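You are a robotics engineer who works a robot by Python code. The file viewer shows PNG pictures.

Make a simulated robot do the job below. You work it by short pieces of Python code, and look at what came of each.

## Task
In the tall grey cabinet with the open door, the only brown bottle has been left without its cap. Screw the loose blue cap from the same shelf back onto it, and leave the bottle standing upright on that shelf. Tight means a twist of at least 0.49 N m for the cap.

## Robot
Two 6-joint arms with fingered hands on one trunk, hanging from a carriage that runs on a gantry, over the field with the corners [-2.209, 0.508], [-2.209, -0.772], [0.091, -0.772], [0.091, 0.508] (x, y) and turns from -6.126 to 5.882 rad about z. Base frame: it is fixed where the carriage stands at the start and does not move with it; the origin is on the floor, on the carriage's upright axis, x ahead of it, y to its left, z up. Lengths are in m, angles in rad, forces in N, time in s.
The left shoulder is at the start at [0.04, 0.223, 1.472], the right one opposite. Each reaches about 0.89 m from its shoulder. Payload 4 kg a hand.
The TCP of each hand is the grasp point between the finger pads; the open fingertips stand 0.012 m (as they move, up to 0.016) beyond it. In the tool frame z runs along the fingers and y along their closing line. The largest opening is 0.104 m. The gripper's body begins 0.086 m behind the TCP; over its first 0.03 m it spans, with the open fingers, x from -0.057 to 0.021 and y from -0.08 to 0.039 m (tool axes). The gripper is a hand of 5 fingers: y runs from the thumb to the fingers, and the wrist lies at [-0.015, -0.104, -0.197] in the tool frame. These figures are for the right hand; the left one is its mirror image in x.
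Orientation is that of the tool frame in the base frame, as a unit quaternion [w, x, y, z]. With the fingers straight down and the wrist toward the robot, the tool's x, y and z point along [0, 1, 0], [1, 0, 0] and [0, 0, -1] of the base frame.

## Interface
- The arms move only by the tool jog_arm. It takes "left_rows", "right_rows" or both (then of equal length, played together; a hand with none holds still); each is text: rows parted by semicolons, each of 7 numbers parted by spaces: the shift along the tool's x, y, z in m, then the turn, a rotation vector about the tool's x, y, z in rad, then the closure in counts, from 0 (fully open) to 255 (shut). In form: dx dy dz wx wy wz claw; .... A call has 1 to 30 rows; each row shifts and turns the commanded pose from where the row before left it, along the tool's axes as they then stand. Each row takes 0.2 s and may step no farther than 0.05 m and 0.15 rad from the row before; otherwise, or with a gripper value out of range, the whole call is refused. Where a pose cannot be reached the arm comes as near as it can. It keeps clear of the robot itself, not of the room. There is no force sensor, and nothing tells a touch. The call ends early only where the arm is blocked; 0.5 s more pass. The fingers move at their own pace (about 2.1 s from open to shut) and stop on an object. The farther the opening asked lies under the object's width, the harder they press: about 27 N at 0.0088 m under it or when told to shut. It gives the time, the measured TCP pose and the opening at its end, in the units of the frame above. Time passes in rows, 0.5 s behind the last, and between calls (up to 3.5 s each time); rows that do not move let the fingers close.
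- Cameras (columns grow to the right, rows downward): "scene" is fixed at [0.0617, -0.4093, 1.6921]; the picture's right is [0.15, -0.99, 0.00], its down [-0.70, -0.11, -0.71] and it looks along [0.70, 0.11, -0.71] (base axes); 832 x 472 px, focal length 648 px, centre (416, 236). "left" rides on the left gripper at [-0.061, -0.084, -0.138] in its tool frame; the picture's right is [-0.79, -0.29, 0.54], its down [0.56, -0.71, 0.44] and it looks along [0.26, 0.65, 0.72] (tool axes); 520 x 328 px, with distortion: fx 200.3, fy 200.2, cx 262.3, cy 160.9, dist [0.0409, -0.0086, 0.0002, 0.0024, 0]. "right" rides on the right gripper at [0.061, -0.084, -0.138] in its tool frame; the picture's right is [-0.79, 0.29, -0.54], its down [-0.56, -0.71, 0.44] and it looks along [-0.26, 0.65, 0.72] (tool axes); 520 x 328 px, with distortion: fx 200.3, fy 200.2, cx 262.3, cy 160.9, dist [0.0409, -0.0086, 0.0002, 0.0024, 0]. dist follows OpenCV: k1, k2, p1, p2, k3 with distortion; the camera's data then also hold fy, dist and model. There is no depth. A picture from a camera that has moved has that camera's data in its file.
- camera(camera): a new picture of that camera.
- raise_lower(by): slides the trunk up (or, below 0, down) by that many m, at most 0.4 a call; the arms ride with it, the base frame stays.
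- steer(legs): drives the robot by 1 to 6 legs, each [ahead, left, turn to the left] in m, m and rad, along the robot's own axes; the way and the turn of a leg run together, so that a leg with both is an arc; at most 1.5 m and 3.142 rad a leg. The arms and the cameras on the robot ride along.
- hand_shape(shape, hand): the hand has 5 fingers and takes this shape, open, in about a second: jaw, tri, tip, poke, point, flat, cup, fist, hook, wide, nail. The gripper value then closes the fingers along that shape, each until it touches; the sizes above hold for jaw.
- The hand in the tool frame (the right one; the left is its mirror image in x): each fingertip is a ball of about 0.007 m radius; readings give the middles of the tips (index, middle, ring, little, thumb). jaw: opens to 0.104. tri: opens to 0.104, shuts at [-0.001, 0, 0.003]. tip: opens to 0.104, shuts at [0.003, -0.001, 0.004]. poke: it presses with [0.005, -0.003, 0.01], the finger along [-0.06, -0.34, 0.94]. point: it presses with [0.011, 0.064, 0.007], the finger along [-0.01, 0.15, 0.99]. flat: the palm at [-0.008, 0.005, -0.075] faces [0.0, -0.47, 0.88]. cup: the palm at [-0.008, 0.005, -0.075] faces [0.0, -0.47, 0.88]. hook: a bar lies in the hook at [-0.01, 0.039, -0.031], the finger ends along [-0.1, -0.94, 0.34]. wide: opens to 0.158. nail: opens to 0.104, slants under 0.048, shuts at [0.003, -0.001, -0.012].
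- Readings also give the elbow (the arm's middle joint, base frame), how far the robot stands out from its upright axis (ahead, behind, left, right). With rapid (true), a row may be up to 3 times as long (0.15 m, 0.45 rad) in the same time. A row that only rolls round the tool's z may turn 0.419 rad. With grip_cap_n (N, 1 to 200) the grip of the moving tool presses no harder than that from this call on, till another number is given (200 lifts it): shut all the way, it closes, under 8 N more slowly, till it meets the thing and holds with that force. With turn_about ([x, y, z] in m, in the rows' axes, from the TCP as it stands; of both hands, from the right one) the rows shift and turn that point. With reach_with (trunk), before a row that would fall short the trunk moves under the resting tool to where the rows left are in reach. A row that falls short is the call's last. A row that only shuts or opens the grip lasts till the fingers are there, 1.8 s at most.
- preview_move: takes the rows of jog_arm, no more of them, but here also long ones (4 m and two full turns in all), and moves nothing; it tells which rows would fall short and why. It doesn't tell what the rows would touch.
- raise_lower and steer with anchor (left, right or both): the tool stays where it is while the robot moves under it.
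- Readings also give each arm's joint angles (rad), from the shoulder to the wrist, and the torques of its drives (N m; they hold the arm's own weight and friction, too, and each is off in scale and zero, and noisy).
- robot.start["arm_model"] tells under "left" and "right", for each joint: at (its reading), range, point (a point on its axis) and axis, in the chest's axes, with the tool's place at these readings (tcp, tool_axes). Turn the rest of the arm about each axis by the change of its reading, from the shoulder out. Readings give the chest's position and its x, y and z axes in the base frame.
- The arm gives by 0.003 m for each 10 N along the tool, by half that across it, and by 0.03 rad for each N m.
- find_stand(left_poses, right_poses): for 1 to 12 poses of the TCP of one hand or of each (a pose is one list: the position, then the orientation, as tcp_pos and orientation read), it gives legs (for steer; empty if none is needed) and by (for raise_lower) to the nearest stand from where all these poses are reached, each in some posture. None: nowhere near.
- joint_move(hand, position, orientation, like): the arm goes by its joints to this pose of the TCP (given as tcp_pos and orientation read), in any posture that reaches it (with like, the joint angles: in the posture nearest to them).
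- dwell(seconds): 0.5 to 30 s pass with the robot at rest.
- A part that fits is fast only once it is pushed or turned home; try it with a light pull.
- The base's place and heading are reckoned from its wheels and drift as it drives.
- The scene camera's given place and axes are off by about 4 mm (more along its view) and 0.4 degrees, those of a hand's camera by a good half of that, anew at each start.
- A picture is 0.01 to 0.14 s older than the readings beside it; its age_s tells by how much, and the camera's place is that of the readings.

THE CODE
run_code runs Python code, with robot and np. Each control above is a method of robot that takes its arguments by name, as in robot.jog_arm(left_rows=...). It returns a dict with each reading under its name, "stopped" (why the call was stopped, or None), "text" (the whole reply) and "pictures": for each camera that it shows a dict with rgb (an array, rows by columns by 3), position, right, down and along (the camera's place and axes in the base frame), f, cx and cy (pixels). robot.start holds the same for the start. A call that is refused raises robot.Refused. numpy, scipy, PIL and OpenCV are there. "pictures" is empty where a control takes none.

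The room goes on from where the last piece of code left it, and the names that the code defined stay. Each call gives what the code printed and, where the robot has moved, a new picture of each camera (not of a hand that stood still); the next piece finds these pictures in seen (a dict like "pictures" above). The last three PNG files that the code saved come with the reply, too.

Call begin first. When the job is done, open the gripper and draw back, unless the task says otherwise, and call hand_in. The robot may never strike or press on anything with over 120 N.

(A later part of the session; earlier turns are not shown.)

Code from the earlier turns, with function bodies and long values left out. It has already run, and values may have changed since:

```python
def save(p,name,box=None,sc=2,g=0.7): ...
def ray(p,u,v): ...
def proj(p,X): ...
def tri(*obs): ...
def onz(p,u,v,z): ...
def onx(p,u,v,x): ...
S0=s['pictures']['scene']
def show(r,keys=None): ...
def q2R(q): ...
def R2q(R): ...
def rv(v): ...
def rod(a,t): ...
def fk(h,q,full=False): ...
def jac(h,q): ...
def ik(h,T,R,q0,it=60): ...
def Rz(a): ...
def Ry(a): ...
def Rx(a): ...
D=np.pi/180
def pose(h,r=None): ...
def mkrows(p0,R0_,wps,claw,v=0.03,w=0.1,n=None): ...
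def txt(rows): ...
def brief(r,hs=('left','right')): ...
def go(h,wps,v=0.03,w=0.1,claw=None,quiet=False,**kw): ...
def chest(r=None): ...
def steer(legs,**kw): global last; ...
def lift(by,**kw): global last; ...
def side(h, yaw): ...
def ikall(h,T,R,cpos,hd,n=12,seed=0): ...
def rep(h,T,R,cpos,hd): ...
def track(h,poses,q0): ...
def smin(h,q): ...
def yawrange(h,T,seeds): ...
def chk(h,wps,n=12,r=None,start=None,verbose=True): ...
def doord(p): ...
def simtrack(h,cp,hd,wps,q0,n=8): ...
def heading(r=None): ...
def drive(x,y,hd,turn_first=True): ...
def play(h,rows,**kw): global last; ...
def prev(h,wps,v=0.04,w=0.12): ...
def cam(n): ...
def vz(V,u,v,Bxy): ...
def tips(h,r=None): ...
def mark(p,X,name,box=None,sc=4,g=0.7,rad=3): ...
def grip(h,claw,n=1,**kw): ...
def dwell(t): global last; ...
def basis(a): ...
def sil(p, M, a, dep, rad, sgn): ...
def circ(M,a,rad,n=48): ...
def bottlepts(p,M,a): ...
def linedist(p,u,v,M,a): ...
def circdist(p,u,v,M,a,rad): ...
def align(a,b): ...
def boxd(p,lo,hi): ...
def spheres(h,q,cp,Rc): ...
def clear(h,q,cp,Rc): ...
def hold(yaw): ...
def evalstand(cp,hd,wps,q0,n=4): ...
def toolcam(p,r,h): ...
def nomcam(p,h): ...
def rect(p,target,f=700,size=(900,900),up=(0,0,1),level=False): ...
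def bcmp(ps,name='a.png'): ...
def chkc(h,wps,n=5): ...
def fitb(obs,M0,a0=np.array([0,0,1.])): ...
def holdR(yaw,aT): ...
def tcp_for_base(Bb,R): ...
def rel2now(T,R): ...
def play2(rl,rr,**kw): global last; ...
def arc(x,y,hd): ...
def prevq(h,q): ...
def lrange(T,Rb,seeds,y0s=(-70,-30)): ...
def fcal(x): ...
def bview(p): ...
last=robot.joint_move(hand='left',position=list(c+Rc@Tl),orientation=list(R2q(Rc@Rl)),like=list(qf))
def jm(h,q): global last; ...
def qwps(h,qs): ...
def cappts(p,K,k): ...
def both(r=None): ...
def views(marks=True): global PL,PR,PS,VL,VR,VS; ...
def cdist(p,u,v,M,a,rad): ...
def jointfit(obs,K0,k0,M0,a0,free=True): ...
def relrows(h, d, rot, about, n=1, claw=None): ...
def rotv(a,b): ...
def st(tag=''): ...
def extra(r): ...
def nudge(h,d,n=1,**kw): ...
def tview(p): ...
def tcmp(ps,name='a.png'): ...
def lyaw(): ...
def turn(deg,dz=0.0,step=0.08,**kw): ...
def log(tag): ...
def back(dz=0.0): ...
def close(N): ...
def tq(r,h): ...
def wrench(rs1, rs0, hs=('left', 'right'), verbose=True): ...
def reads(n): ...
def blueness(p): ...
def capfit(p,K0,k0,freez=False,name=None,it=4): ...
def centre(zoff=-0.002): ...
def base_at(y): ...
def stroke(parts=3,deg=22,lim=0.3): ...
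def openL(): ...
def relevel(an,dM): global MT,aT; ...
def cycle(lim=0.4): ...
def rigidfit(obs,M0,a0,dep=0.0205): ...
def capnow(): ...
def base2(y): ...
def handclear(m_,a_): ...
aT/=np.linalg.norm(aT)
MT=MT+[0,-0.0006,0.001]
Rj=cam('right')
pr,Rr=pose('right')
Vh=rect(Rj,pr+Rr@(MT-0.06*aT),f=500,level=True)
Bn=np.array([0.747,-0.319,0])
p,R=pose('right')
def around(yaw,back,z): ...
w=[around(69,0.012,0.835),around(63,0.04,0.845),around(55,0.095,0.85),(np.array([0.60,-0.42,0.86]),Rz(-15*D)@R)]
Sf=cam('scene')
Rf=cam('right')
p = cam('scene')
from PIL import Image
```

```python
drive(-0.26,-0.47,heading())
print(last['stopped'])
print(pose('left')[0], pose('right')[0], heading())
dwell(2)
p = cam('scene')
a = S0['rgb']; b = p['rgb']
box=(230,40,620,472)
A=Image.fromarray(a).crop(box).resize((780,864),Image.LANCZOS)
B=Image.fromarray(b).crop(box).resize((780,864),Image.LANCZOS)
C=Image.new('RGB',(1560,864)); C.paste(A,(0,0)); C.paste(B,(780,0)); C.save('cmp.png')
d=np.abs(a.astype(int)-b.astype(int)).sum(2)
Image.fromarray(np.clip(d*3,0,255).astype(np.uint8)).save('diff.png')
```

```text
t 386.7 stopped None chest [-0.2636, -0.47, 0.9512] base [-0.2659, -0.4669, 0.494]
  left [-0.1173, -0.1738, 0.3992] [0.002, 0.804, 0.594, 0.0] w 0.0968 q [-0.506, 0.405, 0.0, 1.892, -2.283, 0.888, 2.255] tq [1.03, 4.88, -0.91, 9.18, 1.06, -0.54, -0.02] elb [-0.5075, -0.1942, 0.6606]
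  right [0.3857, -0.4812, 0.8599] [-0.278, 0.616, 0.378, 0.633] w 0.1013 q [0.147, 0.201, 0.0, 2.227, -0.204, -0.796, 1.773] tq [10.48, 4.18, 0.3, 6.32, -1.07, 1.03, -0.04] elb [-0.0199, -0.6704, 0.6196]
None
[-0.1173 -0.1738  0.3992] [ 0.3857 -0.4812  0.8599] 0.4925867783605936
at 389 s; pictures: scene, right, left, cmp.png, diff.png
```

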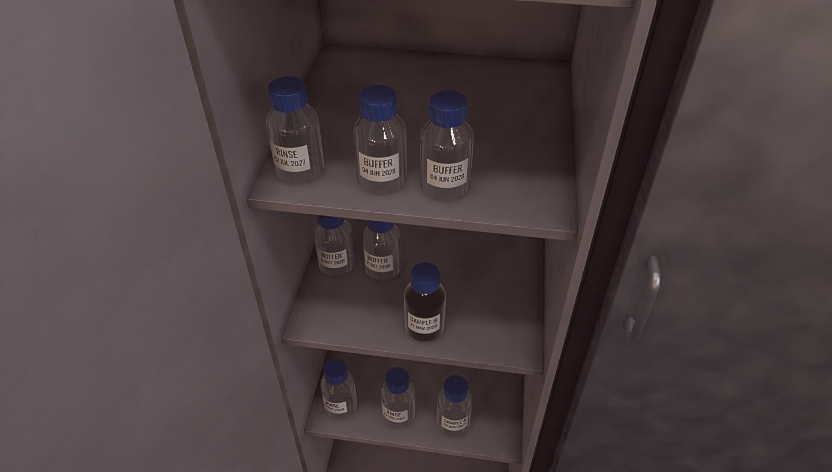

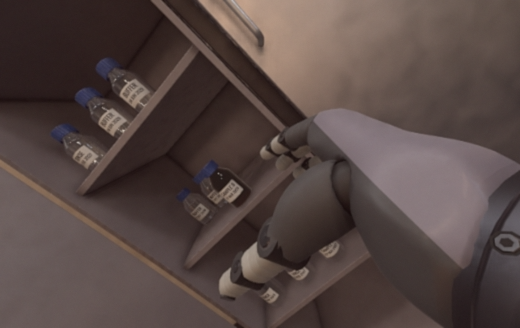

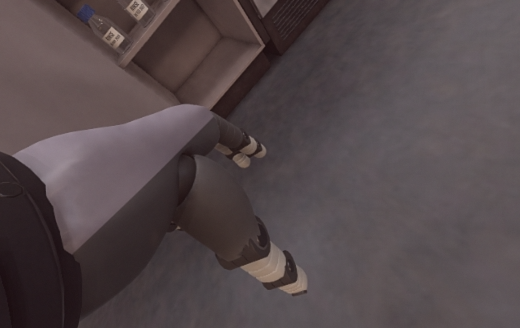

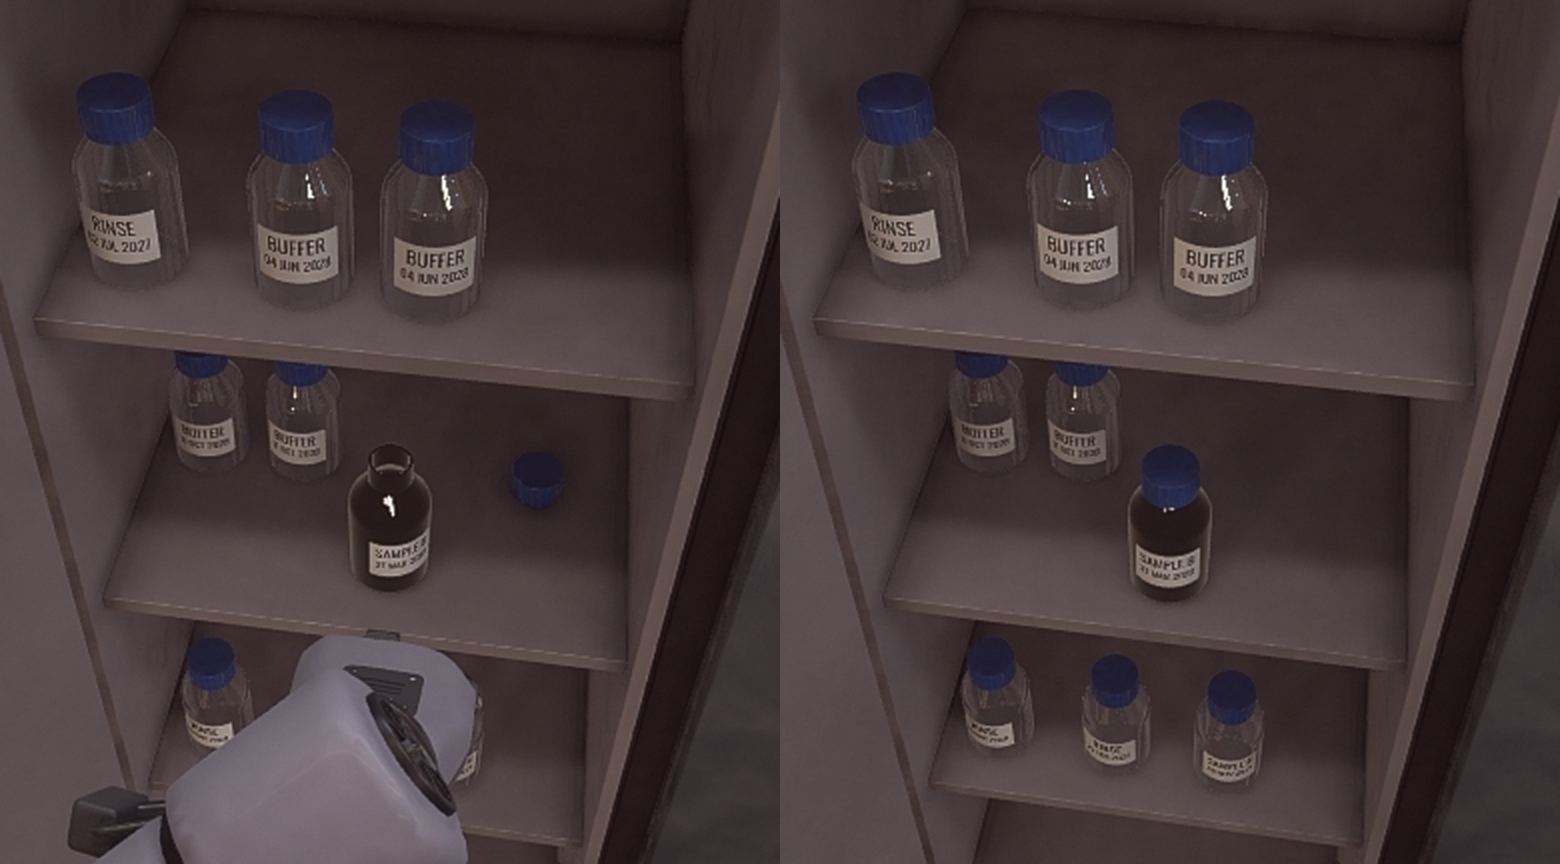

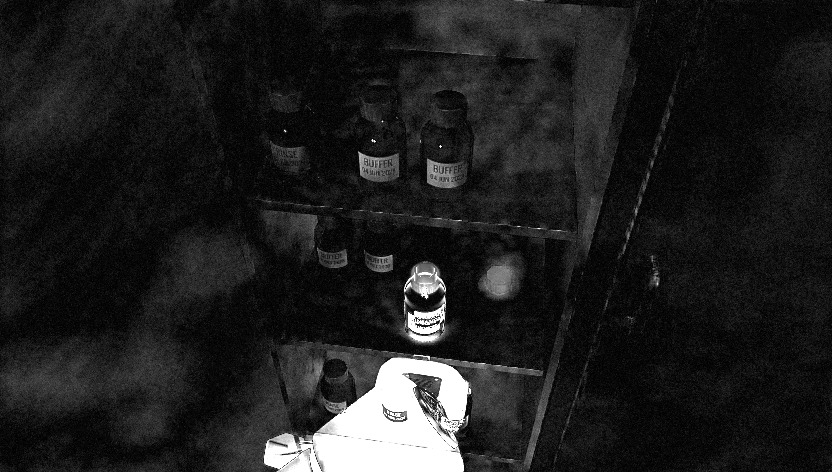

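Request:
hand_in()

```text
Handed in.
```

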